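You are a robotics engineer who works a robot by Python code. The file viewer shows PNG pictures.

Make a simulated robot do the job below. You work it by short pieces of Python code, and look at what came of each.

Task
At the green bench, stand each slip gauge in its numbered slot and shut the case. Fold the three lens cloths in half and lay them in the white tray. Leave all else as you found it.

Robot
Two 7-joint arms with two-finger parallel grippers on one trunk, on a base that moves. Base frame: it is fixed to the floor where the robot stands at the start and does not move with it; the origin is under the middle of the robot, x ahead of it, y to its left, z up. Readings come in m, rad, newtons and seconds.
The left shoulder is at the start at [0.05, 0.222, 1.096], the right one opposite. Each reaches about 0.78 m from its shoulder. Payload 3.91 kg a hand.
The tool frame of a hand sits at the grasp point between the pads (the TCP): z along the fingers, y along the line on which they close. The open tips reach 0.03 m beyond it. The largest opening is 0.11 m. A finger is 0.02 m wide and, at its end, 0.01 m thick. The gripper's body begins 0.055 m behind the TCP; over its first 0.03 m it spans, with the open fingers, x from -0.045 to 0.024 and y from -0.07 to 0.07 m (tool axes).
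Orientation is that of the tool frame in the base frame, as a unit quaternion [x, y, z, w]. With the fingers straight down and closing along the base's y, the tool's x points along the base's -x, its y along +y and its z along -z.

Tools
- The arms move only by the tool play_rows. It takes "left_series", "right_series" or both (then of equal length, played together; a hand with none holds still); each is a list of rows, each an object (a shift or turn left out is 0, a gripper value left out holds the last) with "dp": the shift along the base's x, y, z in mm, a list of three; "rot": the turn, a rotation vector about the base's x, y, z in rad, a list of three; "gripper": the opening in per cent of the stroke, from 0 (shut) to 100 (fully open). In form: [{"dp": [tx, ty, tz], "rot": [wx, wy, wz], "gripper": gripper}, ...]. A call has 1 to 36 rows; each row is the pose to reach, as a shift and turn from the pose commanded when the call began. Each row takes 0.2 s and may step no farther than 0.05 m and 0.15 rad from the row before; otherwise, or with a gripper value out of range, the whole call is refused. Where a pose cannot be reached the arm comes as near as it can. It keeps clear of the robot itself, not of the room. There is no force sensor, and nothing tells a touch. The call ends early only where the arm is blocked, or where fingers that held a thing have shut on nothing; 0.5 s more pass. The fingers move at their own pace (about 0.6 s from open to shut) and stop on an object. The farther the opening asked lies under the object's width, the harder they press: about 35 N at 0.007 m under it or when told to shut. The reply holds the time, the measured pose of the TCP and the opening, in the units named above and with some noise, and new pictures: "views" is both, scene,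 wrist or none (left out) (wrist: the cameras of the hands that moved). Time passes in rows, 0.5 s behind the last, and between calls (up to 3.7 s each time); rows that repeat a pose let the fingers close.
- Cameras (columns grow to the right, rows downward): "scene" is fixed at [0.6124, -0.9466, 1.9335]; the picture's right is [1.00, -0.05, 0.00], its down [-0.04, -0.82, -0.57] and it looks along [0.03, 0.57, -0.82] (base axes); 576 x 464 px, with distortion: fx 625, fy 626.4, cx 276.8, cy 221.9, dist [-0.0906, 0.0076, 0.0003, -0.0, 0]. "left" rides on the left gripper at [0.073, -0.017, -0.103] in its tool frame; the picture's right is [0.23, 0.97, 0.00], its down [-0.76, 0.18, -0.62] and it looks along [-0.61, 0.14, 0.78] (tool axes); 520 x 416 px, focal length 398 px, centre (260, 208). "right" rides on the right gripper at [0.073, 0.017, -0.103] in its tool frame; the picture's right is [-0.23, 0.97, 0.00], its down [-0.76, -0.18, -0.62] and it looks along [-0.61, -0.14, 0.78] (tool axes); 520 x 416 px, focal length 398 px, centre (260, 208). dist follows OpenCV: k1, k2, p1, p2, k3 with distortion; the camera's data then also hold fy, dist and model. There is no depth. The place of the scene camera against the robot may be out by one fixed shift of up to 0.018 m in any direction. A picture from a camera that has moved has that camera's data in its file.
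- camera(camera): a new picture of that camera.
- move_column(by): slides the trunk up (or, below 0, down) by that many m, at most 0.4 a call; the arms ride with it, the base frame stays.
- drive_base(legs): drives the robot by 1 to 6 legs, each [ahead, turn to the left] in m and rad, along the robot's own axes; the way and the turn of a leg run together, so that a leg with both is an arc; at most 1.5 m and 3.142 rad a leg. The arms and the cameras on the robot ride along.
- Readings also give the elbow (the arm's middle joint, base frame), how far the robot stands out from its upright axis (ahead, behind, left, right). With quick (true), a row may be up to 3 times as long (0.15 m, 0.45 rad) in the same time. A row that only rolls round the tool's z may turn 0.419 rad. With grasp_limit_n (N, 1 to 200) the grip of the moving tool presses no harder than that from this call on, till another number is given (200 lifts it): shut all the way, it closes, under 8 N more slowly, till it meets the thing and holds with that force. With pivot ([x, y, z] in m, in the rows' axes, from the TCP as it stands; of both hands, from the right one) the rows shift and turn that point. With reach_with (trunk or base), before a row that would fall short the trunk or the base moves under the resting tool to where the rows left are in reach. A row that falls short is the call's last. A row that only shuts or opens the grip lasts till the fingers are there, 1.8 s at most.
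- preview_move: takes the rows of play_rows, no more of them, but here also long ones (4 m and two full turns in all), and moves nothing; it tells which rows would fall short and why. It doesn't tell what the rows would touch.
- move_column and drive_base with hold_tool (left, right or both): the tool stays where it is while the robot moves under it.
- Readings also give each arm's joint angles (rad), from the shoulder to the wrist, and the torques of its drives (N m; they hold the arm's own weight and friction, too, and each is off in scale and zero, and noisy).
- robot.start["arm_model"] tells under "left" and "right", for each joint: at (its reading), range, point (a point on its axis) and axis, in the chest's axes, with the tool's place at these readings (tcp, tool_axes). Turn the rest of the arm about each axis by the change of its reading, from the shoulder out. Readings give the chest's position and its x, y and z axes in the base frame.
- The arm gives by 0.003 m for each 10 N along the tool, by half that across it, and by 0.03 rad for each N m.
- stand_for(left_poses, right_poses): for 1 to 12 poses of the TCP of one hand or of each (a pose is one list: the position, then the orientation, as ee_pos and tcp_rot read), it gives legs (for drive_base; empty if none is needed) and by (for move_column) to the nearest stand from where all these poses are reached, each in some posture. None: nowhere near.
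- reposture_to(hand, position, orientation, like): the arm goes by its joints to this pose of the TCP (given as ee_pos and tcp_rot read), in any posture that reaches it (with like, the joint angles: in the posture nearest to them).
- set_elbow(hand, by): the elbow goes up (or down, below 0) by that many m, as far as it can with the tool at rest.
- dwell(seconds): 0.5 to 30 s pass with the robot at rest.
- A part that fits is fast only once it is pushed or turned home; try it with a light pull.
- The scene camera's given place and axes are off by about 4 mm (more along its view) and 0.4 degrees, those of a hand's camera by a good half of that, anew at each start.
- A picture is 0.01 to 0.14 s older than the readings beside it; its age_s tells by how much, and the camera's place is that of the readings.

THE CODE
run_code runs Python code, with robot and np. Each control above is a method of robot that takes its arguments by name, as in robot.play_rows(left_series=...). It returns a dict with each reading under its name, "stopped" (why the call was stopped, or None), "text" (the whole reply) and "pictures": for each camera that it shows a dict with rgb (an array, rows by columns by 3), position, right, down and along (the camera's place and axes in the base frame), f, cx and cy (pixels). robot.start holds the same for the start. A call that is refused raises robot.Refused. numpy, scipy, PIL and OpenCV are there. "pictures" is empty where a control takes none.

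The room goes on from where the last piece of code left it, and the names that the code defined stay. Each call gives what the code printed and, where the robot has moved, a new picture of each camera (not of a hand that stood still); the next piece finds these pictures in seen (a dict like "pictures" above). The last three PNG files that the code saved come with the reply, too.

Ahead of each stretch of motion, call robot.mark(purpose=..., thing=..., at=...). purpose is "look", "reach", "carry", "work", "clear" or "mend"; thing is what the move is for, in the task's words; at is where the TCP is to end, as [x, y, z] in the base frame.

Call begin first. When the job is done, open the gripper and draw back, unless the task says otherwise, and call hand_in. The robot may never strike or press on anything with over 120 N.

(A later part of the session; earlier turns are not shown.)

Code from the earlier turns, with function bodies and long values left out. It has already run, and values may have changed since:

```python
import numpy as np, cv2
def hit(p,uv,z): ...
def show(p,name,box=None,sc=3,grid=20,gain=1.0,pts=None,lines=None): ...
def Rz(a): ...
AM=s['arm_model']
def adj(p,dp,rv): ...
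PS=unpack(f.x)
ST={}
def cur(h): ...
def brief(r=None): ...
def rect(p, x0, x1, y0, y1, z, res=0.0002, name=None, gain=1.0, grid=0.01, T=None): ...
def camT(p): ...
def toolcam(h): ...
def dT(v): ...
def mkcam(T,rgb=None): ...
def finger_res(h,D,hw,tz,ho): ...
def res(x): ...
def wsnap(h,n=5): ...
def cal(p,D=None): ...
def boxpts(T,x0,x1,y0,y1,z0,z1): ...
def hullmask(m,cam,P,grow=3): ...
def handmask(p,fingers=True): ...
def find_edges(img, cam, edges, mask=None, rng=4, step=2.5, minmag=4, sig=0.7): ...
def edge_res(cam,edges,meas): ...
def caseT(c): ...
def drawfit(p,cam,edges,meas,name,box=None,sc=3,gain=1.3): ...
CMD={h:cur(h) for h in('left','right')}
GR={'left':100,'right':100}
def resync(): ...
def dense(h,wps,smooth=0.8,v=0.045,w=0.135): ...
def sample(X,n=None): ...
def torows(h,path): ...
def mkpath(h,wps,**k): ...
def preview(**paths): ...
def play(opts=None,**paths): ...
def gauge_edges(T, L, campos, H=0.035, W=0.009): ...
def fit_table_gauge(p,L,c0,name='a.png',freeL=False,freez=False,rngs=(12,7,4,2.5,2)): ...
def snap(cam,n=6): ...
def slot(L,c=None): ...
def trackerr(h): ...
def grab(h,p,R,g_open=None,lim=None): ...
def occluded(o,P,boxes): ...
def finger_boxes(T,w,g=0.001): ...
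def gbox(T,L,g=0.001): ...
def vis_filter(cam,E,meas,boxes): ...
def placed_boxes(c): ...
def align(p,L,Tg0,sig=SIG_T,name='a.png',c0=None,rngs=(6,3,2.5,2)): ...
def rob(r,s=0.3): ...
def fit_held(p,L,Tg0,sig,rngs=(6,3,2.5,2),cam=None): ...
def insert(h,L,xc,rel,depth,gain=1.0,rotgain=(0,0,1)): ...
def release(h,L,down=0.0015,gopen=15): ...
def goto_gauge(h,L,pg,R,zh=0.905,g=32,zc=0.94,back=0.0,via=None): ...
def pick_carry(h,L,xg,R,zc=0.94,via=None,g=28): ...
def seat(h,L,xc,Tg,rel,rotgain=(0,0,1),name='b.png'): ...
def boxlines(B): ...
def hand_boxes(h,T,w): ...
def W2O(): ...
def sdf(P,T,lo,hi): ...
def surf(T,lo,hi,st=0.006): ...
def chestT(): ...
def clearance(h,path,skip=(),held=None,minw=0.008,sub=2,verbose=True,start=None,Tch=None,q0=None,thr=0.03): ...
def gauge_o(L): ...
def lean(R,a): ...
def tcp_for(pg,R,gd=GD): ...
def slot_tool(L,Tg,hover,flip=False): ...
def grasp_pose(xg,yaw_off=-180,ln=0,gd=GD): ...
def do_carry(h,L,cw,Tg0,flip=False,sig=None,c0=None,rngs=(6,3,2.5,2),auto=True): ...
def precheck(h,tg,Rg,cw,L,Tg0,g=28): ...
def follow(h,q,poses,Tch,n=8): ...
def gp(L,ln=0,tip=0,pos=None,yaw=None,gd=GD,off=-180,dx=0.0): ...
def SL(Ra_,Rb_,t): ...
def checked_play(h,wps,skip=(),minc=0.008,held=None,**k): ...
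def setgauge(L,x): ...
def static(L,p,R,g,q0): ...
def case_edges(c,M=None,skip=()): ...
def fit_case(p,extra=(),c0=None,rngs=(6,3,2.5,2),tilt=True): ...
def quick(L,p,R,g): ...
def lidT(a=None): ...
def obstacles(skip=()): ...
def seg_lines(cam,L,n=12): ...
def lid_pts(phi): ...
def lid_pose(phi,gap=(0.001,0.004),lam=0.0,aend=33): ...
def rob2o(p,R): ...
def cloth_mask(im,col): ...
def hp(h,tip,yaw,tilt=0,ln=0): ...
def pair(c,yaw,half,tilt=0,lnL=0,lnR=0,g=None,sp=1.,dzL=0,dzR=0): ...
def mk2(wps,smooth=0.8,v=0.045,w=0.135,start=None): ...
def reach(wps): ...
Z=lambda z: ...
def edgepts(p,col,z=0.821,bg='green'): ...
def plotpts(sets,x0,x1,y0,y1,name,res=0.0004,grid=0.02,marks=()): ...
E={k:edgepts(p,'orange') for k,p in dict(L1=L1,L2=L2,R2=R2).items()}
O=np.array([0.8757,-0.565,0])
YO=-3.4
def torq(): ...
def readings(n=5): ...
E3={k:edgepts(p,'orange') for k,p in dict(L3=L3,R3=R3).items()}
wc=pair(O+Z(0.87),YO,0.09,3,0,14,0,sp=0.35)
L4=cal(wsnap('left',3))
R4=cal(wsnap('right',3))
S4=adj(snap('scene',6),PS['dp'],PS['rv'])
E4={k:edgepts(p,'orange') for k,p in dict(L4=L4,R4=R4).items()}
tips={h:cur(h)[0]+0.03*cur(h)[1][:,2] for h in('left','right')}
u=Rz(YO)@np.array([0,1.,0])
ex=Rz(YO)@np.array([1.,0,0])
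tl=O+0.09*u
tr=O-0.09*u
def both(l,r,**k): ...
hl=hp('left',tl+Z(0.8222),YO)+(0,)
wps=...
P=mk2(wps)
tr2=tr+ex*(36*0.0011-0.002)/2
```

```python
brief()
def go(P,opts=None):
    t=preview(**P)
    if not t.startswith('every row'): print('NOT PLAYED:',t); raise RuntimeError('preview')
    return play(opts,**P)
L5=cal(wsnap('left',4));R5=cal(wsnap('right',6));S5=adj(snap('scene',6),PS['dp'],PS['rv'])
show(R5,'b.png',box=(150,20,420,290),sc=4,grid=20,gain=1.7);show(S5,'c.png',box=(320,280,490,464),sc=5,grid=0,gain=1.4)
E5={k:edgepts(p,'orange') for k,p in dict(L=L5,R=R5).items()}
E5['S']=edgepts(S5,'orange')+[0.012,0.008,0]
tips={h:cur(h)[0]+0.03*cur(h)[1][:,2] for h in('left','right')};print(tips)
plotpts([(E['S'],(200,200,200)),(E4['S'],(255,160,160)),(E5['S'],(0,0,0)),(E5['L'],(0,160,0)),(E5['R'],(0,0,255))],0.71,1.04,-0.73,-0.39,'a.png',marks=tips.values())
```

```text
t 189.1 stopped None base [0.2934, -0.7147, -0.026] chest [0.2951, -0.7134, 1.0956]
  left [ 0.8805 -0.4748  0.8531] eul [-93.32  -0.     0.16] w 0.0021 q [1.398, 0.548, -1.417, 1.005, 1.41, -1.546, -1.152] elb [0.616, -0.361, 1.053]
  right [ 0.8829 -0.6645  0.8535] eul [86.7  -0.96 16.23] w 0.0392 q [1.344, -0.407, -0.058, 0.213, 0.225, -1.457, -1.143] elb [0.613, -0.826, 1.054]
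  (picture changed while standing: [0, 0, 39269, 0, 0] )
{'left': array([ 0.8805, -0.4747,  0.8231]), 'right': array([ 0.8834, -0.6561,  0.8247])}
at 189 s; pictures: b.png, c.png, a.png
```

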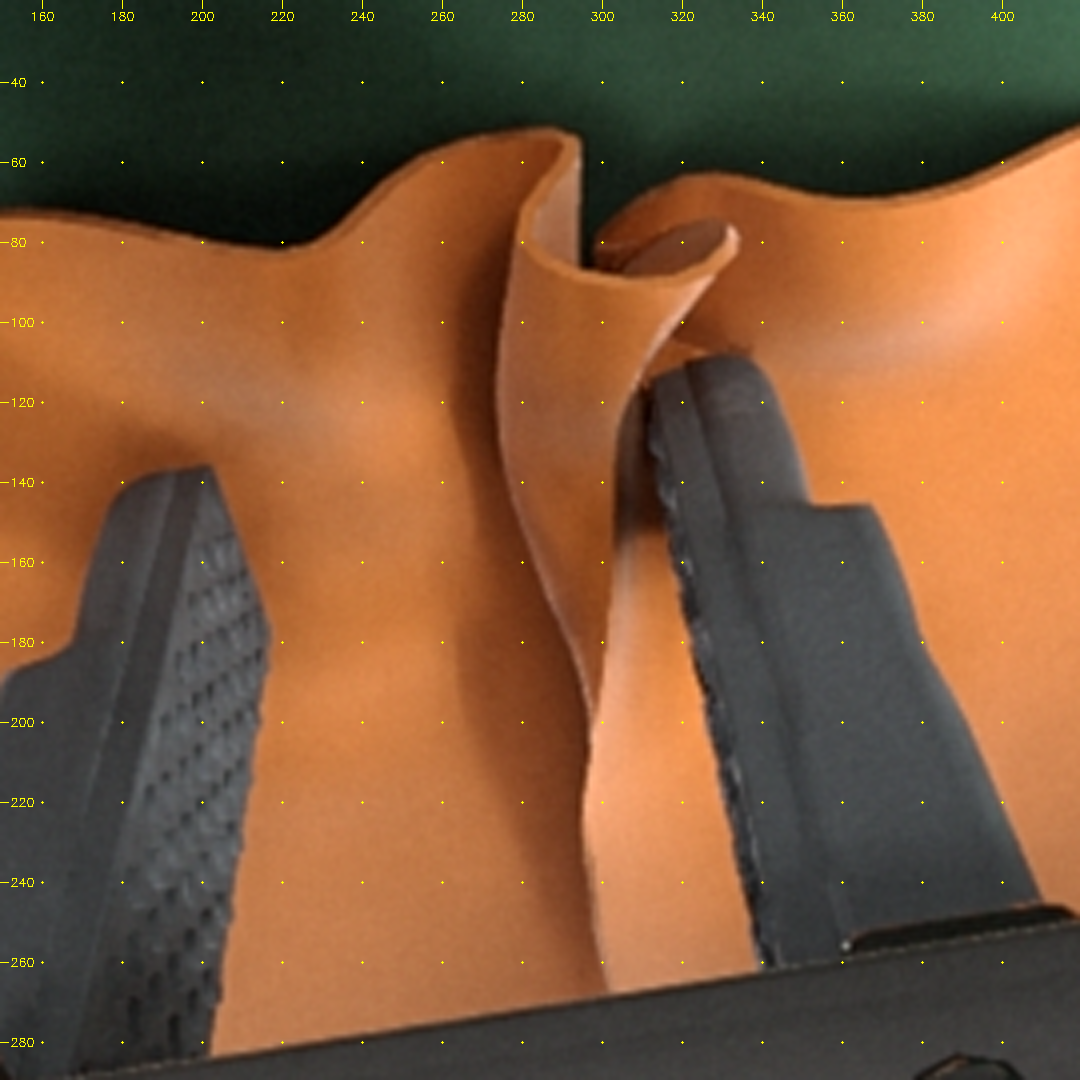

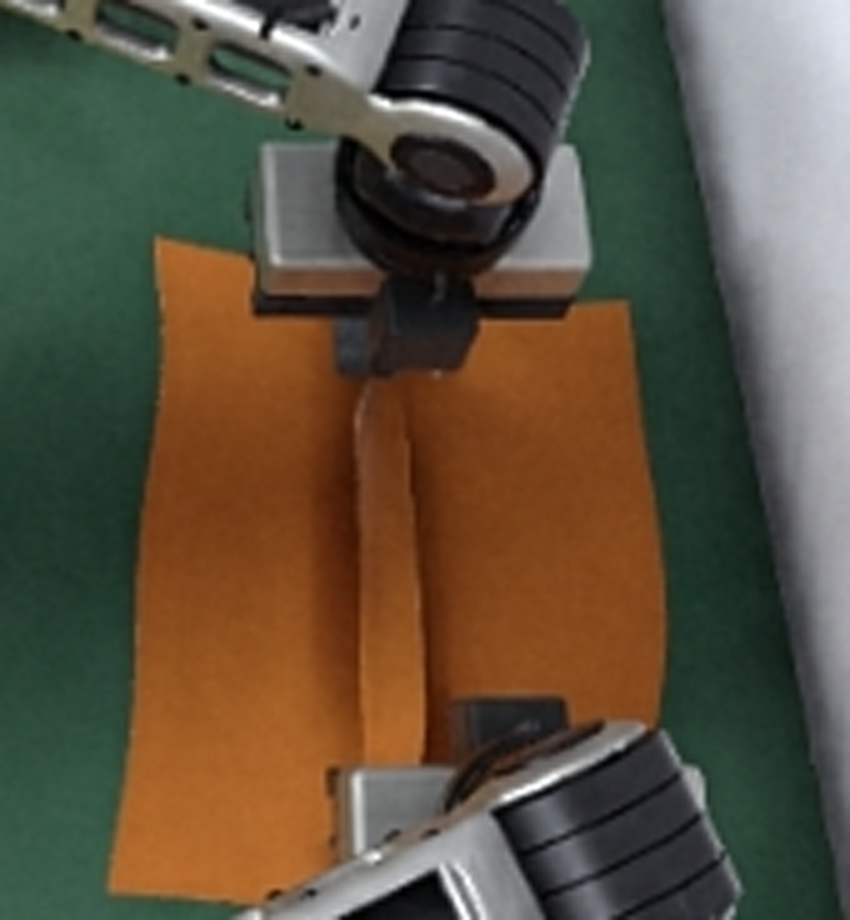

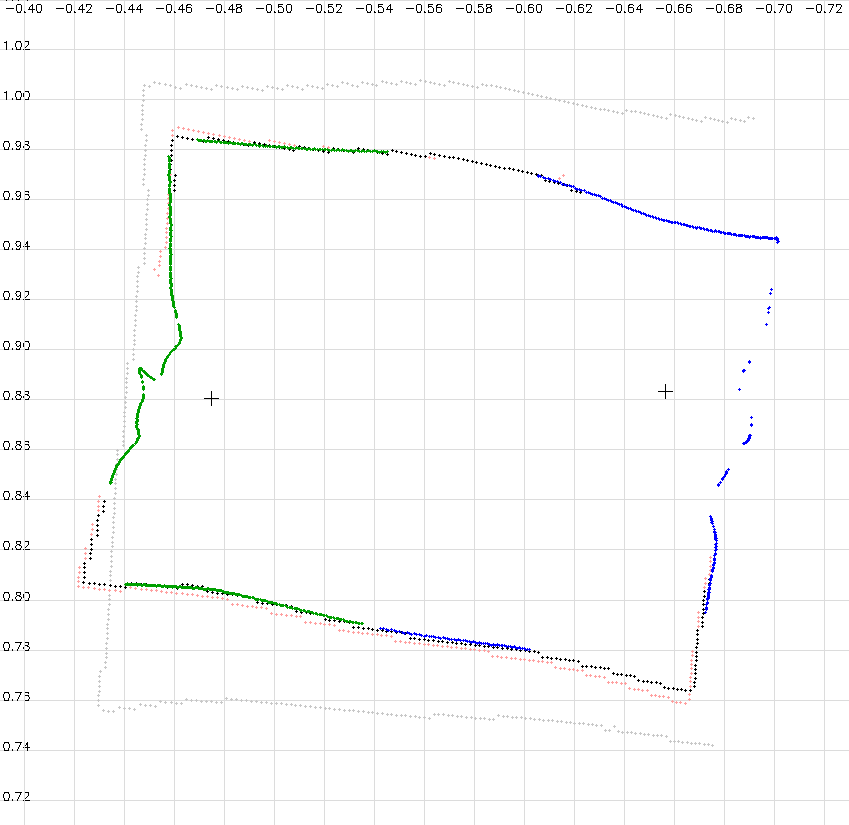

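```python
def fing(h):
    p,R=cur(h);w=ST[h+'_width'];o=[]
    for s in(1,-1):
        c=[p+R@np.array([a,s*(w/2+0.002),0.03]) for a in(0.01,-0.01)];o.append(min(c,key=lambda q:q[2]))
    return np.array(sorted(o,key=lambda q:q[0])).round(4)
print(fing('right'));print(fing('left'))
print(AM['right']['range'])
resync();print(GR)
tr=np.array([0.867,-0.655,0])
wps=[both(hp('left',tl+Z(0.835),YO)+(0,),hp('right',[0.881,-0.656,0.831],YO,0,16.5)+(36,),n=1.5),
     both(hp('left',tl+Z(0.85),YO)+(0,),hp('right',tr+[0.001,0,0.831],YO,0,16.5)+(36,),n=2),
     both(hp('left',tl+Z(0.855),YO)+(0,),hp('right',tr+Z(0.8218),YO,0,16.5)+(36,),n=2)]
P=mk2(wps,smooth=0.5);print(len(P['left']),preview(**P))
for (pl,Rl,gl),(pr,Rr,gr) in zip(P['left'],P['right']): print((pl+0.03*Rl[:,2]).round(4),(pr+0.03*Rr[:,2]).round(4),round(gr))
```

```text
[[ 0.8613 -0.6644  0.8219]
 [ 0.9044 -0.667   0.8219]]
[[ 0.8769 -0.4845  0.8231]
 [ 0.883  -0.4849  0.8231]]
[[-1.15192, 2.96706], [-0.40143, 2.56563], [-2.56563, 2.56563], [0.03491, 2.51327], [-2.86234, 2.86234], [-2.00713, 2.00713], [-3.00197, 3.00197]]
{'left': 0, 'right': 36}
7 every row is in reach
[ 0.8807 -0.4749  0.8268] [ 0.8827 -0.6561  0.8266] 36
[ 0.881  -0.4751  0.834 ] [ 0.8811 -0.656   0.8304] 36
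[ 0.881  -0.4752  0.8409] [ 0.8758 -0.6556  0.831 ] 36
[ 0.881  -0.4752  0.8478] [ 0.8699 -0.6551  0.831 ] 36
[ 0.881  -0.4752  0.8516] [ 0.8677 -0.655   0.8281] 36
[ 0.881  -0.4752  0.8538] [ 0.8672 -0.655   0.8239] 36
[ 0.881  -0.4752  0.855 ] [ 0.867  -0.655   0.8218] 36
at 189 s; pictures: scene
```

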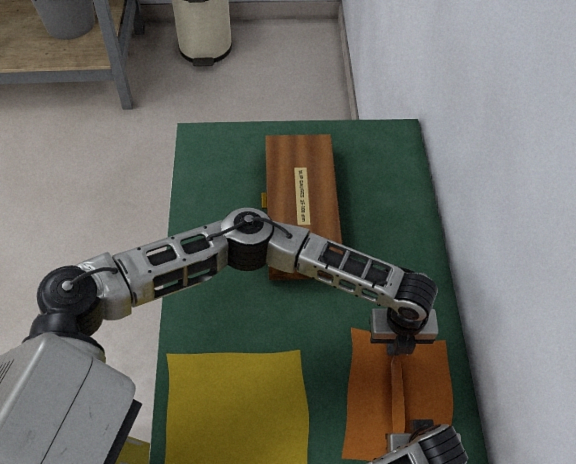

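```python
robot.mark(purpose='mend',thing='orange lens cloth',at=P['right'][-1][0].round(4).tolist())
for g in(42,48,54,60,66,72,78):
    P['left'].append(P['left'][-1]);P['right'].append(P['right'][-1][:2]+(g,))
go(P)
print(fing('right'))
def look_o(col='orange',box=(0.71,1.04,-0.73,-0.39),prev=None,scene=True):
    L=cal(wsnap('left',3));R=cal(wsnap('right',4));Ee={k:edgepts(p,col) for k,p in dict(L=L,R=R).items()};S_=None
    sets=[(Ee['L'],(0,160,0)),(Ee['R'],(0,0,255))]
    if scene:
        S_=adj(snap('scene',5),PS['dp'],PS['rv']);Ee['S']=edgepts(S_,col)+[0.012,0.008,0];sets=[(Ee['S'],(0,0,0))]+sets
    tips={h:cur(h)[0]+0.03*cur(h)[1][:,2] for h in('left','right')}
    if prev is not None: sets=[(np.vstack(list(prev.values())),(255,170,170))]+sets
    plotpts(sets,*box,'a.png',marks=tips.values())
    return L,R,S_,Ee
L6,R6,S6,E6=look_o(prev=E5)
show(R6,'b.png',sc=2,grid=20,gain=1.6);show(S6,'c.png',box=(320,280,490,464),sc=5,grid=0,gain=1.4)
```

```text
left rows 14 at [ 0.8813 -0.4758  0.8847] err mm [ 0.3 -0.6 -0.3] rot mrad [ 3. -0.  1.] w 0.0021 q [1.447, 0.553, -1.4, 1.021, 1.424, -1.607, -1.145] elb [0.617, -0.36, 1.067]
right rows 14 at [ 0.8686 -0.6647  0.8528] err mm [ 2.1 -1.2  2.2] rot mrad [ 2.  0. -3.] w 0.0854 q [1.154, -0.347, -0.305, 0.583, 0.4, -1.613, -1.042] elb [0.604, -0.837, 1.001]
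[[ 0.8239 -0.6629  0.8212]
 [ 0.9131 -0.6685  0.8212]]
at 192 s; pictures: scene, right, left, a.png, b.png, c.png
```

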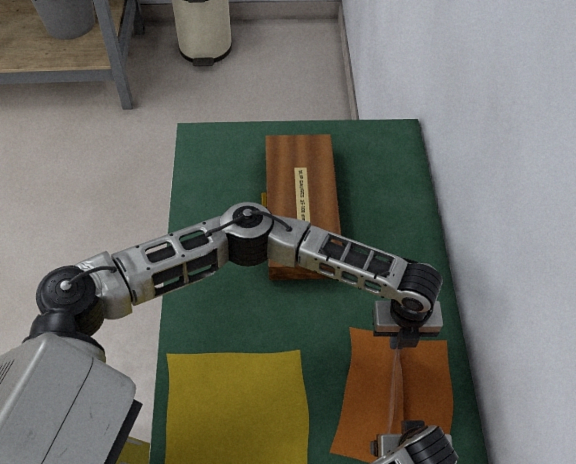

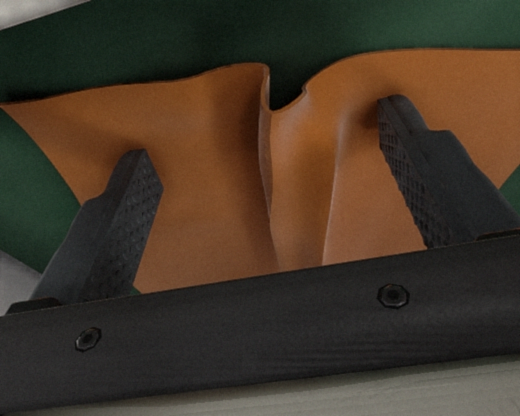

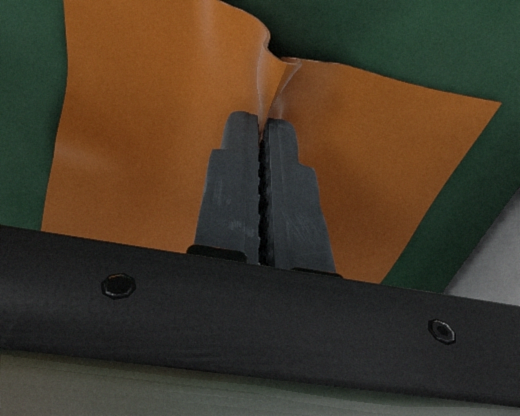

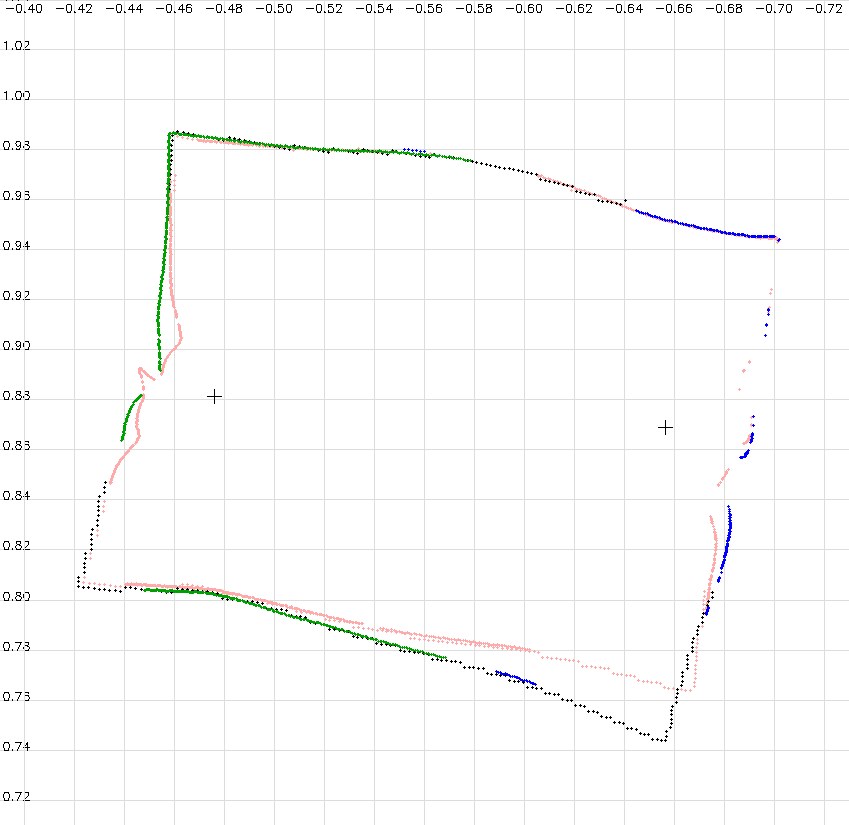

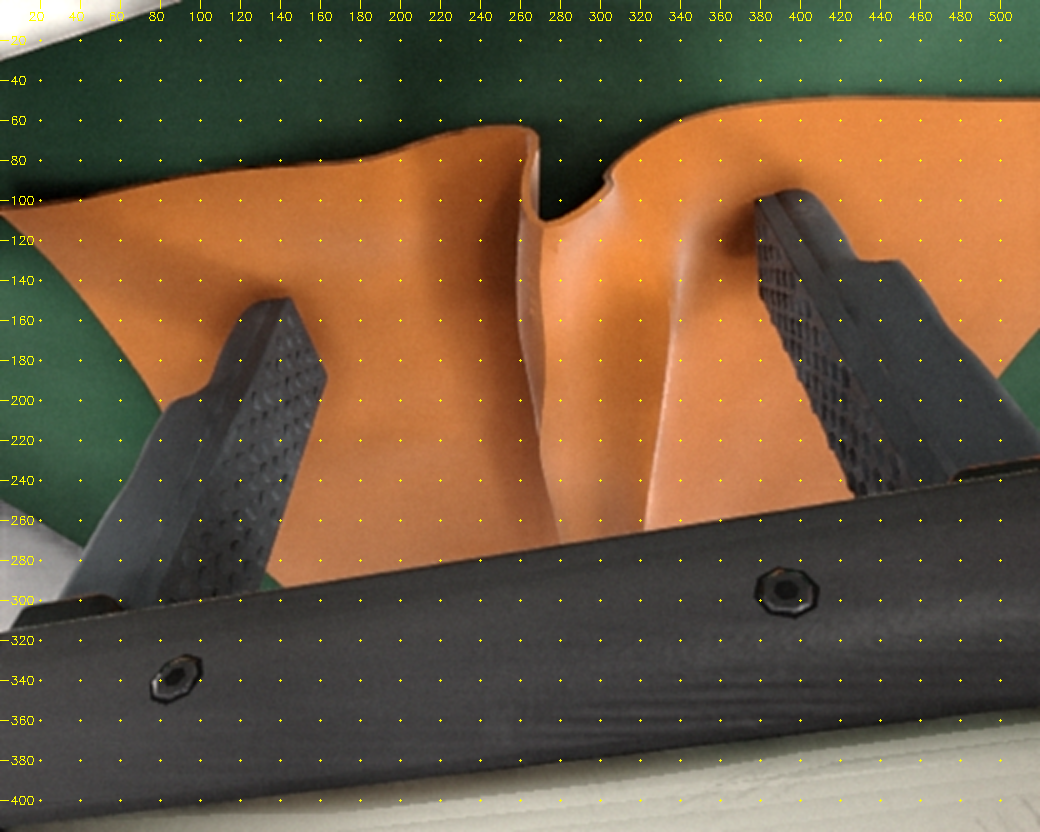

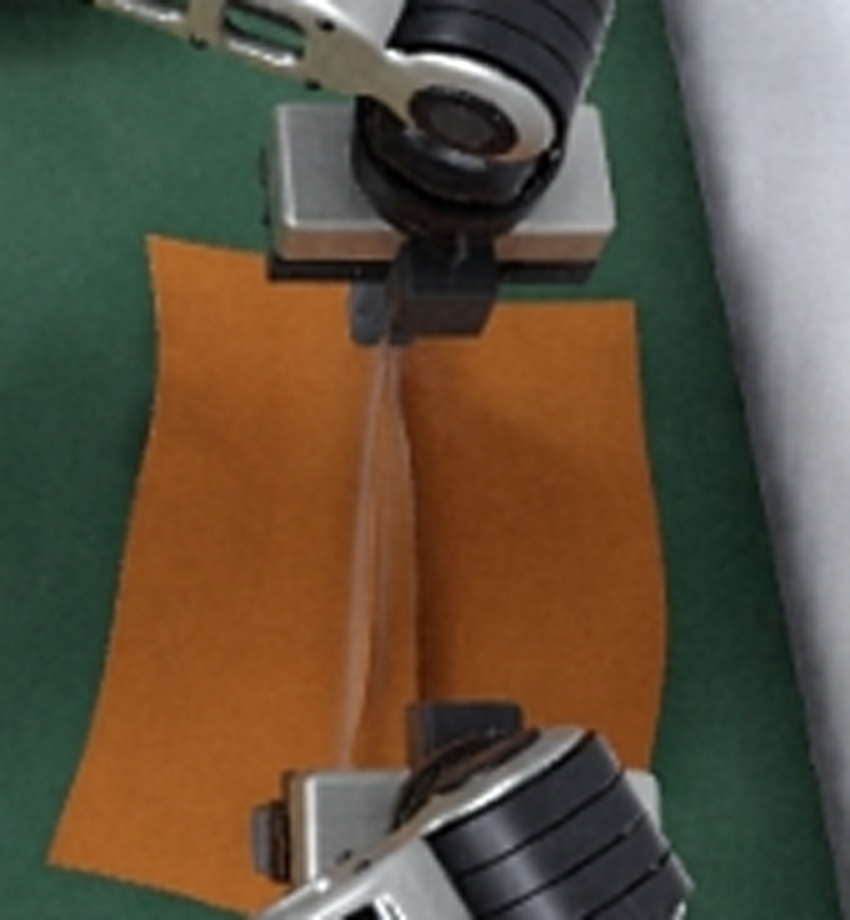

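```python
def press_pose(h,c,yaw,roll,ln,g,zlow):
    # pose whose lowest fingertip corner is at zlow; roll>0: top toward the robot
    p,R=hp(h,[c[0],c[1],0],yaw,roll,ln);w=g*0.0011
    low=min((p+R@np.array([a,s*(w/2+0.002),0.03]))[2] for a in(.01,-.01) for s in(1,-1))
    return p+Z(zlow-low),R,g
hl=(CMD['left'][0],CMD['left'][1],0)
rr=[press_pose('right',[0.867,-0.656],YO,0,17,78,0.8235),press_pose('right',[0.862,-0.656],YO,-0.4,17.5,68,0.826),press_pose('right',[0.856,-0.656],YO,-0.9,18,58,0.826),
    press_pose('right',[0.853,-0.656],YO,-1.2,18,53,0.8235),press_pose('right',[0.853,-0.656],YO,-1.2,18,53,0.8205),press_pose('right',[0.853,-0.656],YO,-1.2,18,53,0.8188)]
for t in np.arange(1,9)/8:
    rr.append(press_pose('right',[0.853+0.014*t,-0.656-0.001*t],YO,-1.2,18,53+47*t,0.8188))
P=dict(right=rr)
robot.mark(purpose='mend',thing='orange lens cloth',at=rr[-1][0].round(4).tolist())
go(P)
print(fing('right'))
L7,R7,S7,E7=look_o(prev=E6)
show(R7,'b.png',sc=2,grid=20,gain=1.6);show(S7,'c.png',box=(320,280,490,464),sc=5,grid=0,gain=1.4)
```

```text
right rows 14 at [ 0.8667 -0.6658  0.8534] err mm [-0.3  0.5  1.8] rot mrad [-7. -7.  3.] w 0.1092 q [1.169, -0.291, -0.461, 0.592, 0.59, -1.597, -1.005] elb [0.609, -0.85, 1.002]
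[[ 0.8098 -0.663   0.8225]
 [ 0.9228 -0.6694  0.821 ]]
at 195 s; pictures: scene, right, a.png, b.png, c.png
```

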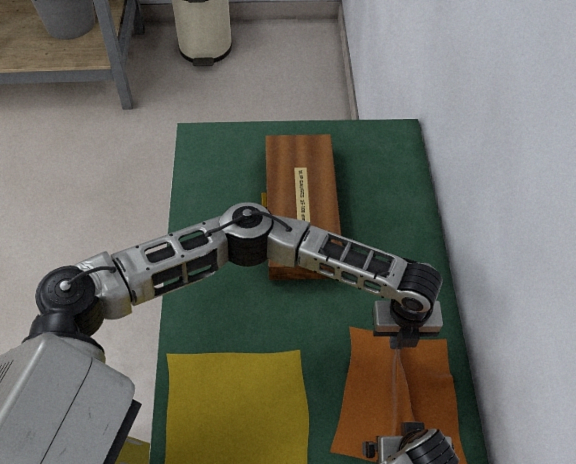

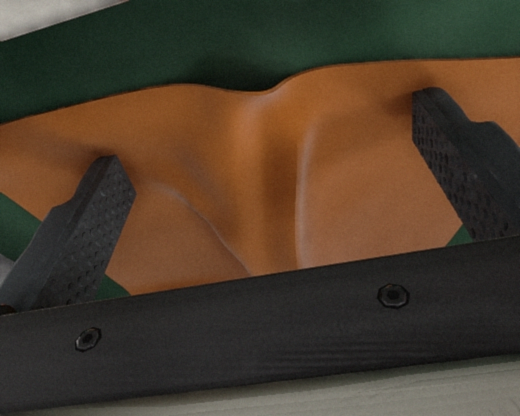

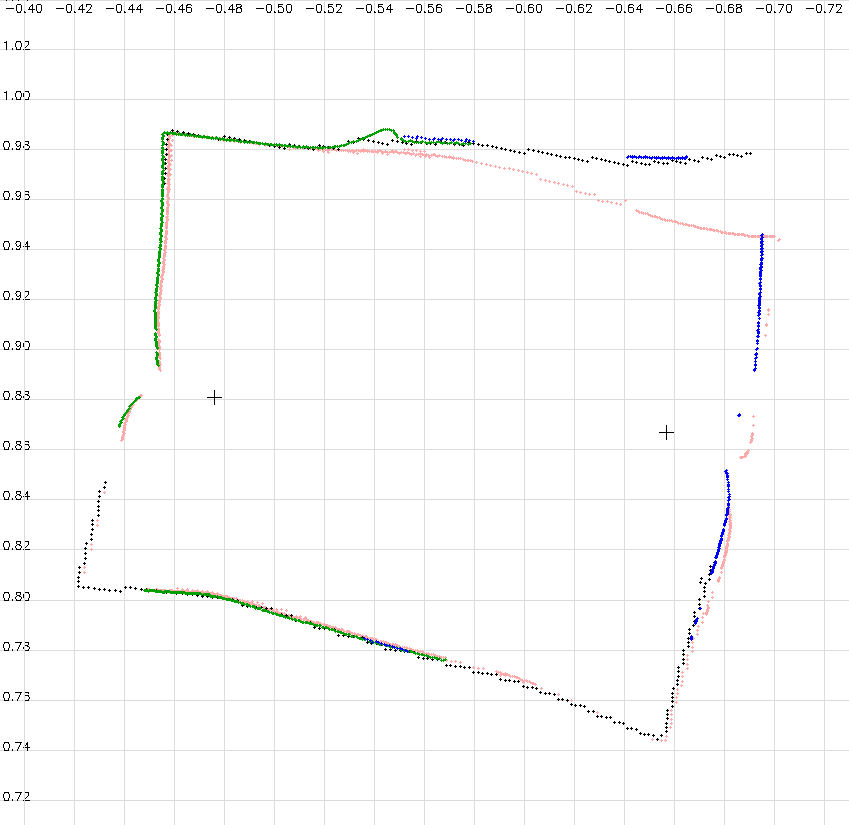

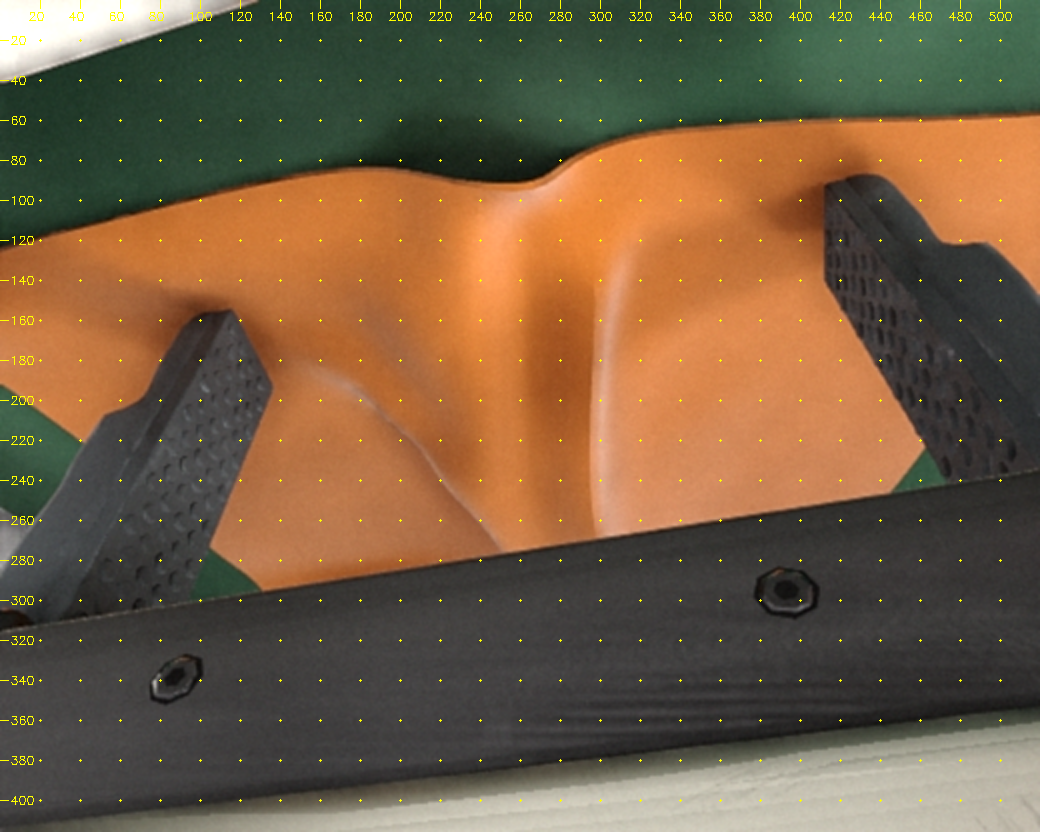

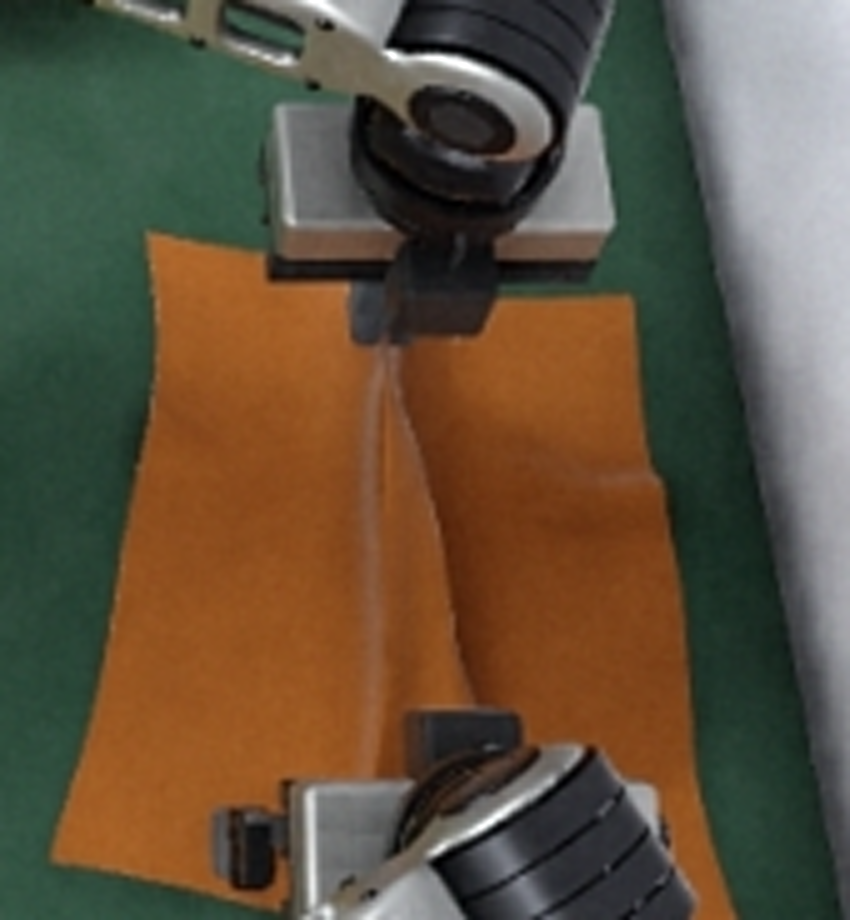

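```python
pts=np.array([[316,125],[305,150],[300,180],[298,210],[298,240],[300,265]],float)
for z in(0.824,0.830,0.836,0.845): print(z,hit(R7,pts,z)[:,:2].round(4).tolist())
sp=np.array([[320+375/5,280+400/5],[320+368/5,280+500/5],[320+372/5,280+600/5],[320+373/5,280+700/5],[320+368/5,280+770/5]])
for z in(0.83,0.84,0.85): print('S',z,(hit(S7,sp,z)+[0.012,0.008,0])[:,:2].round(4).tolist())
ep=np.array([[100,97],[180,84],[220,88],[255,92],[280,85],[310,70],[350,63],[420,60]],float)
print(hit(R7,ep,0.821).round(4))
rect(R7,0.78,0.96,-0.71,-0.57,0.828,res=0.0002,name='a.png',gain=1.7,grid=0.01);
```

```text
0.824 [[0.8443, -0.6598], [0.8505, -0.648], [0.856, -0.63], [0.8614, -0.6075], [0.8671, -0.5787], [0.872, -0.5479]]
0.83 [[0.8443, -0.666], [0.8501, -0.6549], [0.8553, -0.6379], [0.8604, -0.6166], [0.8658, -0.5895], [0.8704, -0.5605]]
0.836 [[0.8442, -0.6721], [0.8497, -0.6617], [0.8546, -0.6457], [0.8594, -0.6258], [0.8644, -0.6003], [0.8687, -0.5731]]
0.845 [[0.8442, -0.6813], [0.8491, -0.6719], [0.8535, -0.6575], [0.8578, -0.6395], [0.8624, -0.6166], [0.8663, -0.592]]
S 0.83 [[0.8806, -0.4972], [0.8721, -0.5358], [0.868, -0.5733], [0.8629, -0.6095], [0.8575, -0.6341]]
S 0.84 [[0.8784, -0.5011], [0.87, -0.5393], [0.8659, -0.5765], [0.8609, -0.6124], [0.8555, -0.6368]]
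S 0.85 [[0.8762, -0.505], [0.8678, -0.5429], [0.8638, -0.5797], [0.8588, -0.6153], [0.8535, -0.6395]]
[[ 0.9102 -0.694   0.821 ]
 [ 0.8836 -0.6902  0.821 ]
 [ 0.872  -0.6845  0.821 ]
 [ 0.8615 -0.6791  0.821 ]
 [ 0.8529 -0.6791  0.821 ]
 [ 0.8423 -0.6816  0.821 ]
 [ 0.8296 -0.68    0.821 ]
 [ 0.8077 -0.6737  0.821 ]]
at 195 s; pictures: a.png
```

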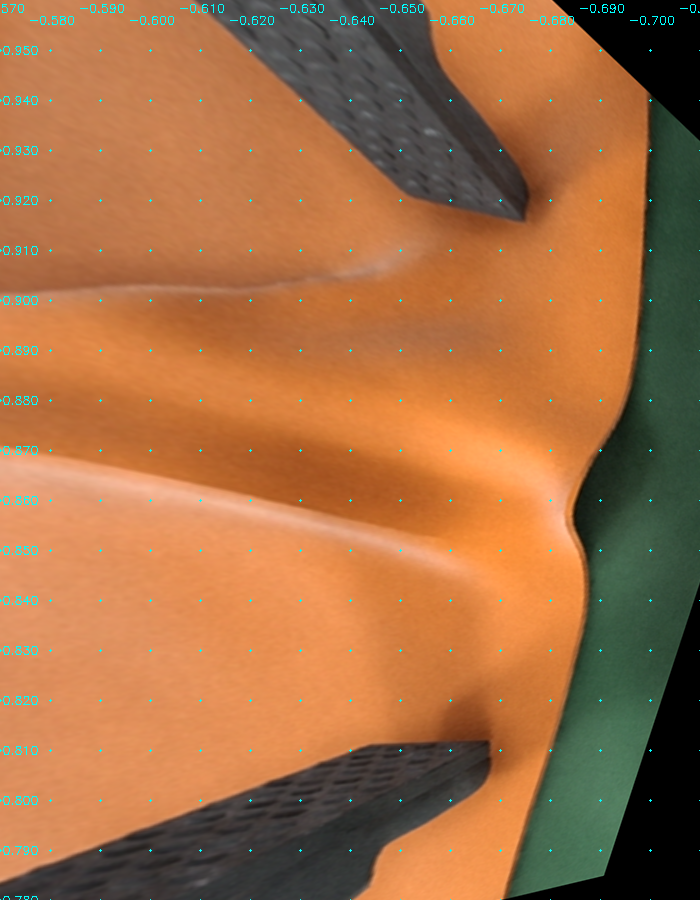

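```python
c=[0.854,-0.655];yw=-8
wp=[press_pose('right',[0.866,-0.657],-4,-0.6,18,96,0.830)+(0.2,),press_pose('right',[0.860,-0.656],-6,0,17,65,0.840)+(0.15,),press_pose('right',c,yw,0,16,33,0.838)+(0.1,),
    press_pose('right',c,yw,-0.1,16,33,0.826)+(0.25,),press_pose('right',c,yw,-0.1,16,33,0.819)+(0.1,)]
rr=mkpath('right',wp,smooth=0.5)
for p_,R_,g_ in rr: print((p_+0.03*R_[:,2]).round(4),round(g_))
robot.mark(purpose='mend',thing='orange lens cloth',at=rr[-1][0].round(4).tolist())
go(dict(right=rr));print(fing('right'))
R8=cal(wsnap('right',4));show(R8,'b.png',sc=2,grid=20,gain=1.6)
```

```text
[ 0.8666 -0.657   0.8276] 98
[ 0.8652 -0.6569  0.835 ] 92
[ 0.8623 -0.6564  0.8394] 77
[ 0.8596 -0.6559  0.8427] 63
[ 0.8576 -0.6556  0.842 ] 52
[ 0.8556 -0.6553  0.8413] 41
[ 0.854  -0.655   0.8385] 33
[ 0.854  -0.655   0.8286] 33
[ 0.854  -0.655   0.8241] 33
[ 0.854  -0.655   0.8218] 33
right rows 10 at [ 0.853  -0.6638  0.8529] err mm [ 0.1 -0.6  2.3] rot mrad [-1. -5. -2.] w 0.0364 q [1.094, -0.237, -0.592, 0.792, 0.641, -1.639, -0.819] elb [0.604, -0.863, 0.979]
[[ 0.8329 -0.6623  0.8212]
 [ 0.8729 -0.668   0.8214]]
at 198 s; pictures: scene, right, b.png
```

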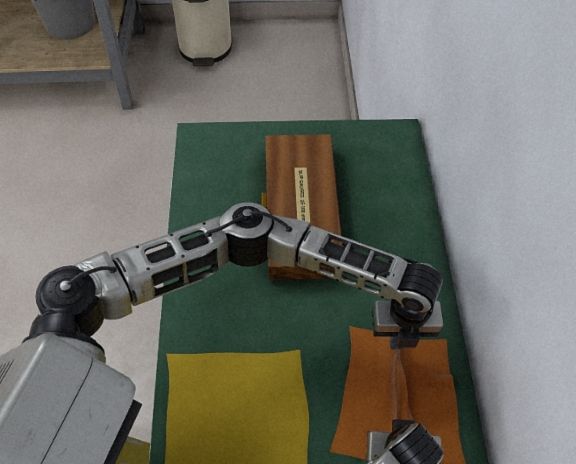

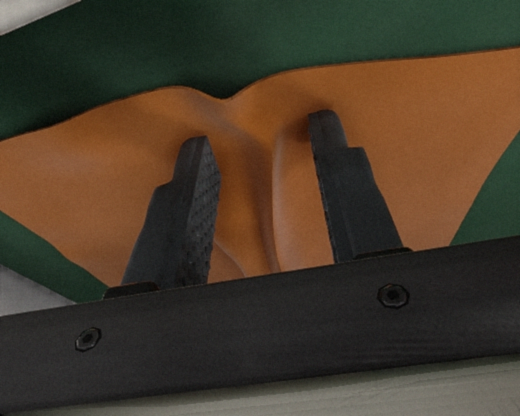

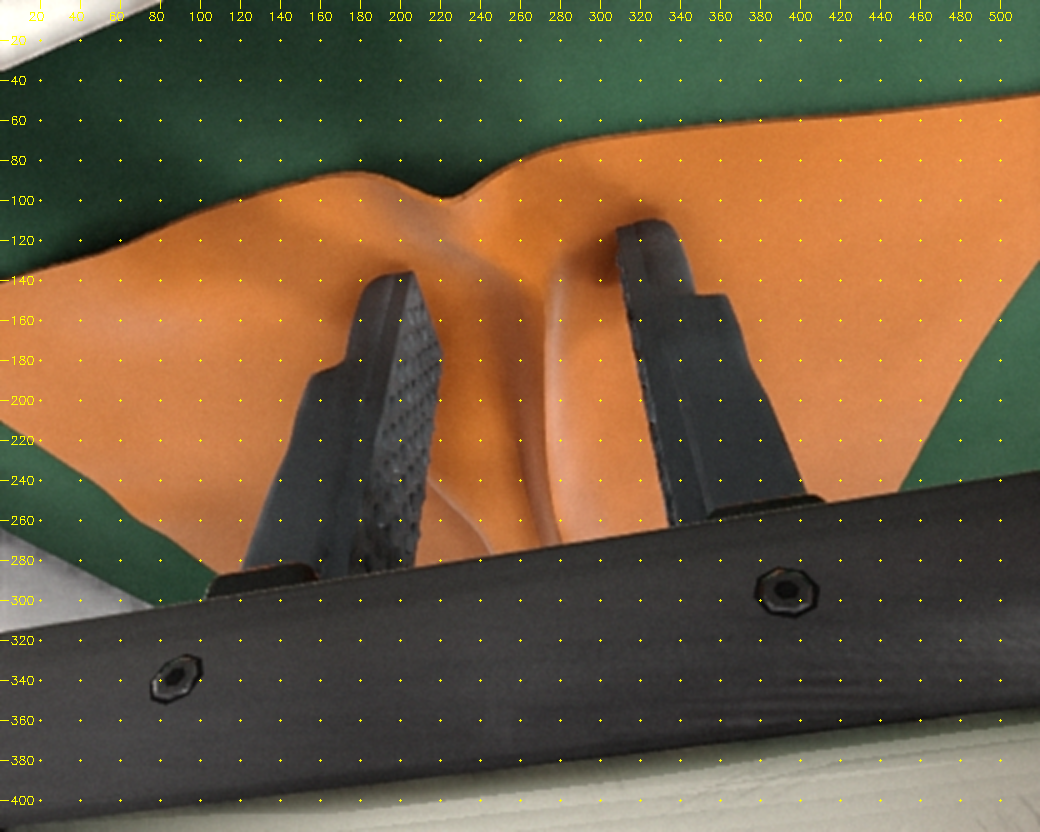

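```python
robot.mark(purpose='mend',thing='orange lens cloth',at=CMD['right'][0].round(4).tolist())
play(right=[(CMD['right'][0],CMD['right'][1],g) for g in(28,23,18,13,8,4,0)])
R9=cal(wsnap('right',3));show(R9,'c.png',sc=2,grid=0,gain=1.6)
wd=both(hp('left',[0.878,-0.4755,0.875],YO,3)+(0,),hp('right',[0.861,-0.654,0.875],-5,3,14)+(0,),sp=0.35)
robot.mark(purpose='work',thing='orange lens cloth',at=wd['right'][0].round(4).tolist())
go(mk2([wd]))
L9,R9,S9,E9=look_o(prev=E7)
show(S9,'b.png',box=(320,280,490,464),sc=5,grid=0,gain=1.4)
def halves(Ee):
    tips={h:cur(h)[0]+0.03*cur(h)[1][:,2] for h in('left','right')}
    for k,e in Ee.items():
        for h in tips:
            t=tips[h];d=np.linalg.norm(e-t,axis=1);s=np.abs(e[:,1]-t[1])<0.012
            n=d[s&(e[:,0]<t[0]-0.04)];f=d[s&(e[:,0]>t[0]+0.04)]
            print(k,h,'near',n.min().round(4) if len(n) else None,'far',f.min().round(4) if len(f) else None)
halves(E9)
```

```text
right rows 7 at [ 0.8524 -0.6625  0.8538] err mm [-0.5  0.7  3.2] rot mrad [-1. -3.  5.] w 0.0024 q [1.1, -0.241, -0.592, 0.785, 0.642, -1.641, -0.822] elb [0.604, -0.862, 0.98]
left rows 5 at [ 0.8771 -0.4756  0.9044] err mm [ 0.7 -0.2 -0.6] rot mrad [-4.  4.  1.] w 0.0021 q [1.466, 0.607, -1.377, 1.126, 1.415, -1.609, -1.098] elb [0.61, -0.346, 1.073]
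right rows 5 at [ 0.8591 -0.6617  0.9022] err mm [ 0.3 -0.6 -1.9] rot mrad [-5.  2. -5.] w 0.0024 q [1.199, -0.258, -0.593, 0.784, 0.641, -1.714, -0.838] elb [0.613, -0.857, 1.007]
L left near 0.0874 far 0.1127
L right near None far None
R left near 0.0872 far None
R right near 0.084 far 0.1091
S left near 0.0875 far 0.1121
S right near 0.0843 far None
at 202 s; pictures: scene, right, left, c.png, a.png, b.png
```

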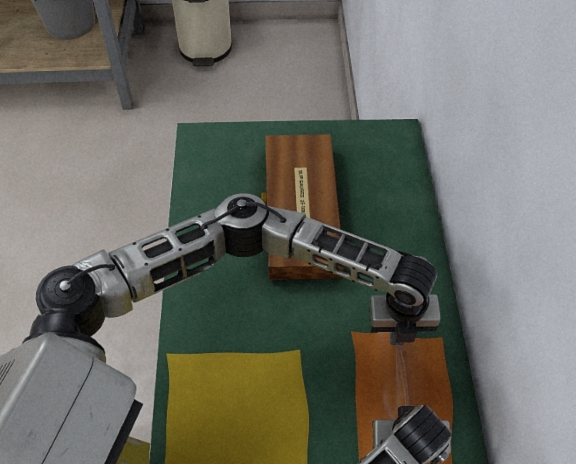

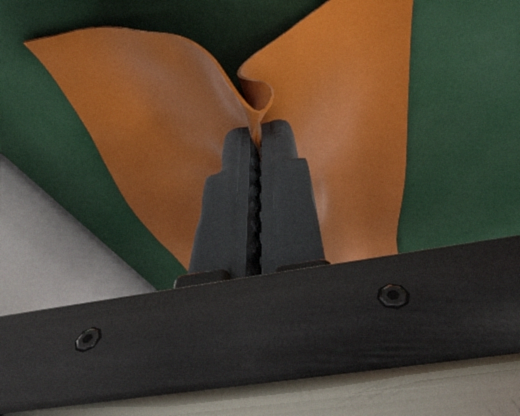

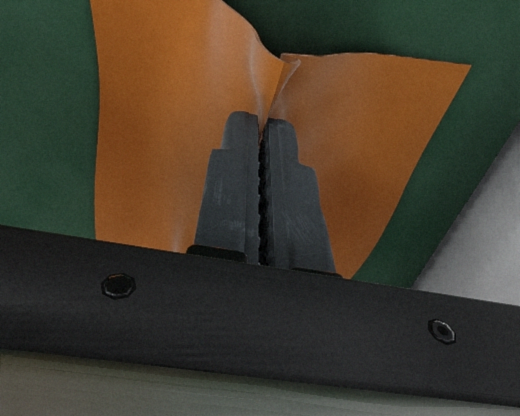

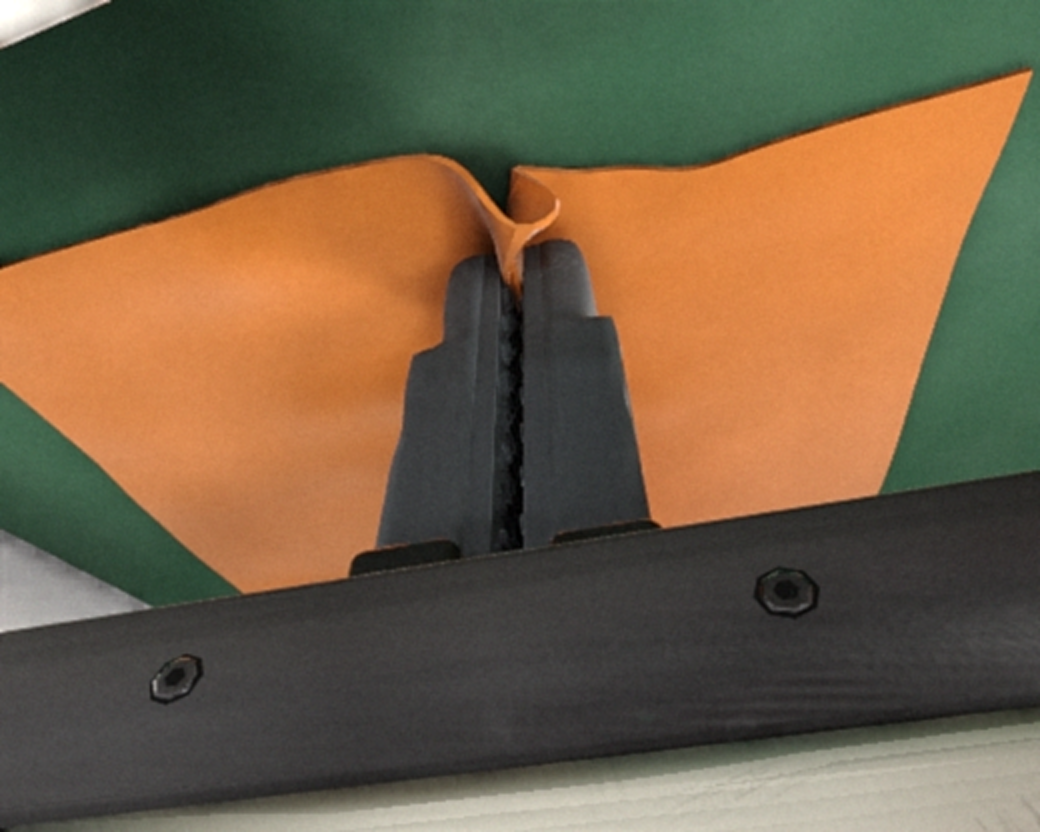

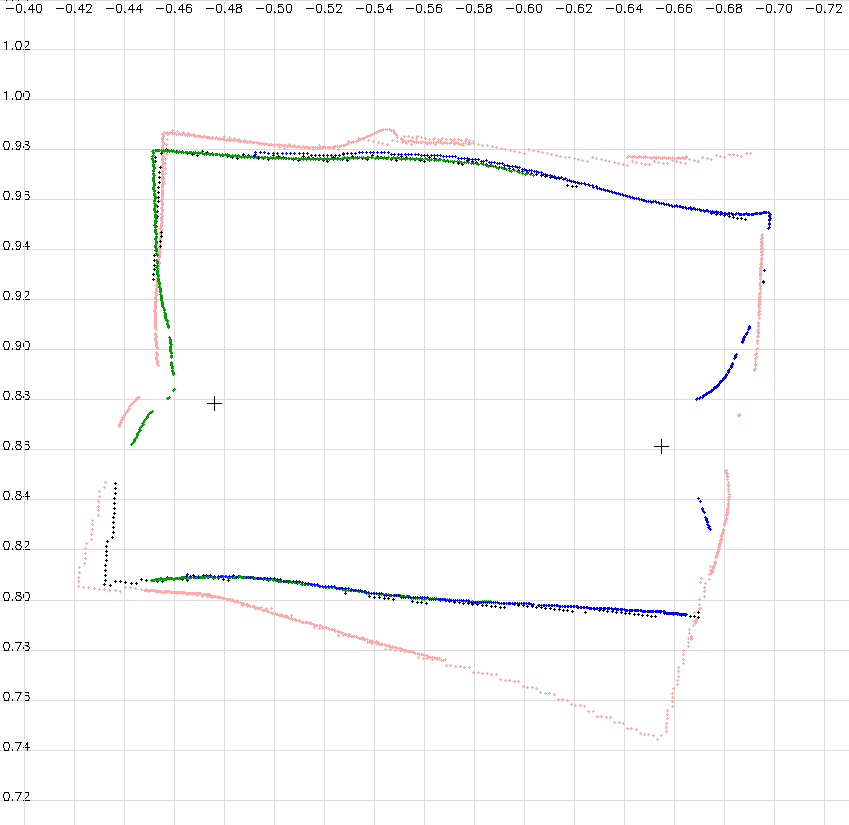

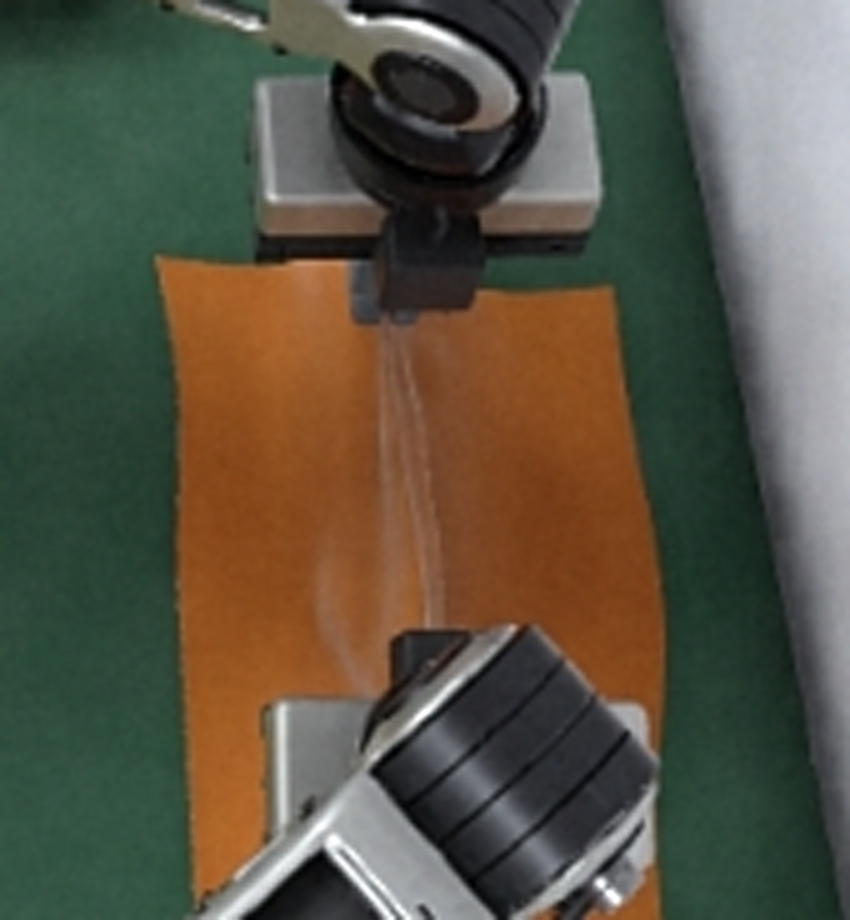

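```python
HF=0.0895
wps=[pair([0.870,-0.565,0.94],-4.5,HF,10,0,11,0,sp=0.5),pair([0.875,-0.575,1.005],-3.5,HF,22,0,7,0,sp=0.6)]
later=[pair([0.92,-0.80,1.005],-2,HF,30,5,3),pair([0.955,-0.91,0.995],-1.3,HF,33,8,3),pair([0.955,-0.91,0.945],-1.3,HF,33,8,3),pair([0.835,-0.91,0.83],-1.3,HF,28,5,3)]
reach(wps+later)
robot.mark(purpose='work',thing='orange lens cloth',at=wps[-1]['left'][0].round(4).tolist())
go(mk2(wps))
L10=cal(wsnap('left',3));R10=cal(wsnap('right',3));S10=adj(snap('scene',5),PS['dp'],PS['rv'])
show(L10,'a.png',sc=2,grid=0,gain=1.4);show(R10,'b.png',sc=2,grid=0,gain=1.5);show(S10,'c.png',box=(300,250,490,464),sc=5,grid=0,gain=1.4)
```

```text
left [ 0.872 -0.475  0.97 ] d 0.492 err 0.0000 mg 0.37 [ 1.56  0.69 -1.33  1.29  1.41 -1.64 -1.04] [ 0.6  -0.33  1.1 ]
left [ 0.869 -0.485  1.033] d 0.461 err 0.0000 mg 0.38 [ 1.63  0.75 -1.29  1.47  1.34 -1.6  -0.92] [ 0.59 -0.31  1.12]
left [ 0.908 -0.707  1.031] d 0.512 err 0.0000 mg 0.42 [ 1.65  0.19 -1.34  1.16  1.17 -1.44 -0.65] [ 0.65 -0.46  1.12]
left [ 0.941 -0.816  1.02 ] d 0.576 err 0.0000 mg 0.15 [ 1.67 -0.26 -1.35  0.53  1.14 -1.25 -0.8 ] [ 0.63 -0.59  1.13]
left [ 0.941 -0.816  0.97 ] d 0.571 err 0.0000 mg 0.15 [ 1.58 -0.22 -1.39  0.61  1.1  -1.18 -0.73] [ 0.64 -0.58  1.1 ]
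left [ 0.823 -0.818  0.856] d 0.496 err 0.0000 mg 0.24 [ 1.38 -0.02 -1.56  1.27  0.93 -1.32 -0.23] [ 0.64 -0.53  1.04]
right [ 0.857 -0.66   0.969] d 0.543 err 0.0000 mg 0.14 [ 1.28 -0.26 -0.62  0.91  0.61 -1.81 -0.78] [ 0.62 -0.86  1.03]
right [ 0.858 -0.667  1.033] d 0.524 err 0.0000 mg 0.14 [ 1.35 -0.23 -0.67  1.07  0.53 -1.87 -0.75] [ 0.62 -0.86  1.05]
right [ 0.902 -0.89   1.031] d 0.479 err 0.0000 mg 0.10 [ 1.22  0.27 -0.55  1.37  0.6  -1.83 -1.07] [ 0.62 -1.01  1.01]
right [ 0.937 -1.001  1.02 ] d 0.505 err 0.0000 mg 0.19 [ 1.22  0.43 -0.47  1.2   0.66 -1.65 -1.33] [ 0.6  -1.06  1.02]
right [ 0.937 -1.001  0.97 ] d 0.499 err 0.0000 mg 0.37 [ 1.1   0.44 -0.48  1.24  0.65 -1.56 -1.32] [ 0.59 -1.06  0.99]
right [ 0.819 -1.001  0.856] d 0.403 err 0.0000 mg 0.40 [ 0.6   0.64 -0.4   1.77  0.68 -1.58 -1.14] [ 0.49 -1.11  0.91]
left rows 7 at [ 0.8697 -0.4849  1.0325] err mm [ 0.5  0.1 -0.3] rot mrad [ 2.  1. -1.] w 0.0021 q [1.628, 0.752, -1.281, 1.47, 1.339, -1.6, -0.925] elb [0.586, -0.31, 1.115]
right rows 7 at [ 0.8586 -0.6677  1.0309] err mm [ 0.4 -0.4 -1.7] rot mrad [-6.  3. -1.] w 0.0024 q [1.421, -0.157, -0.84, 1.063, 0.735, -1.806, -0.665] elb [0.631, -0.884, 1.065]
  (picture changed while standing: [1928, 1165] )
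  (picture changed while standing: [2680, 1082] )
at 205 s; pictures: scene, right, left, a.png, b.png, c.png
```

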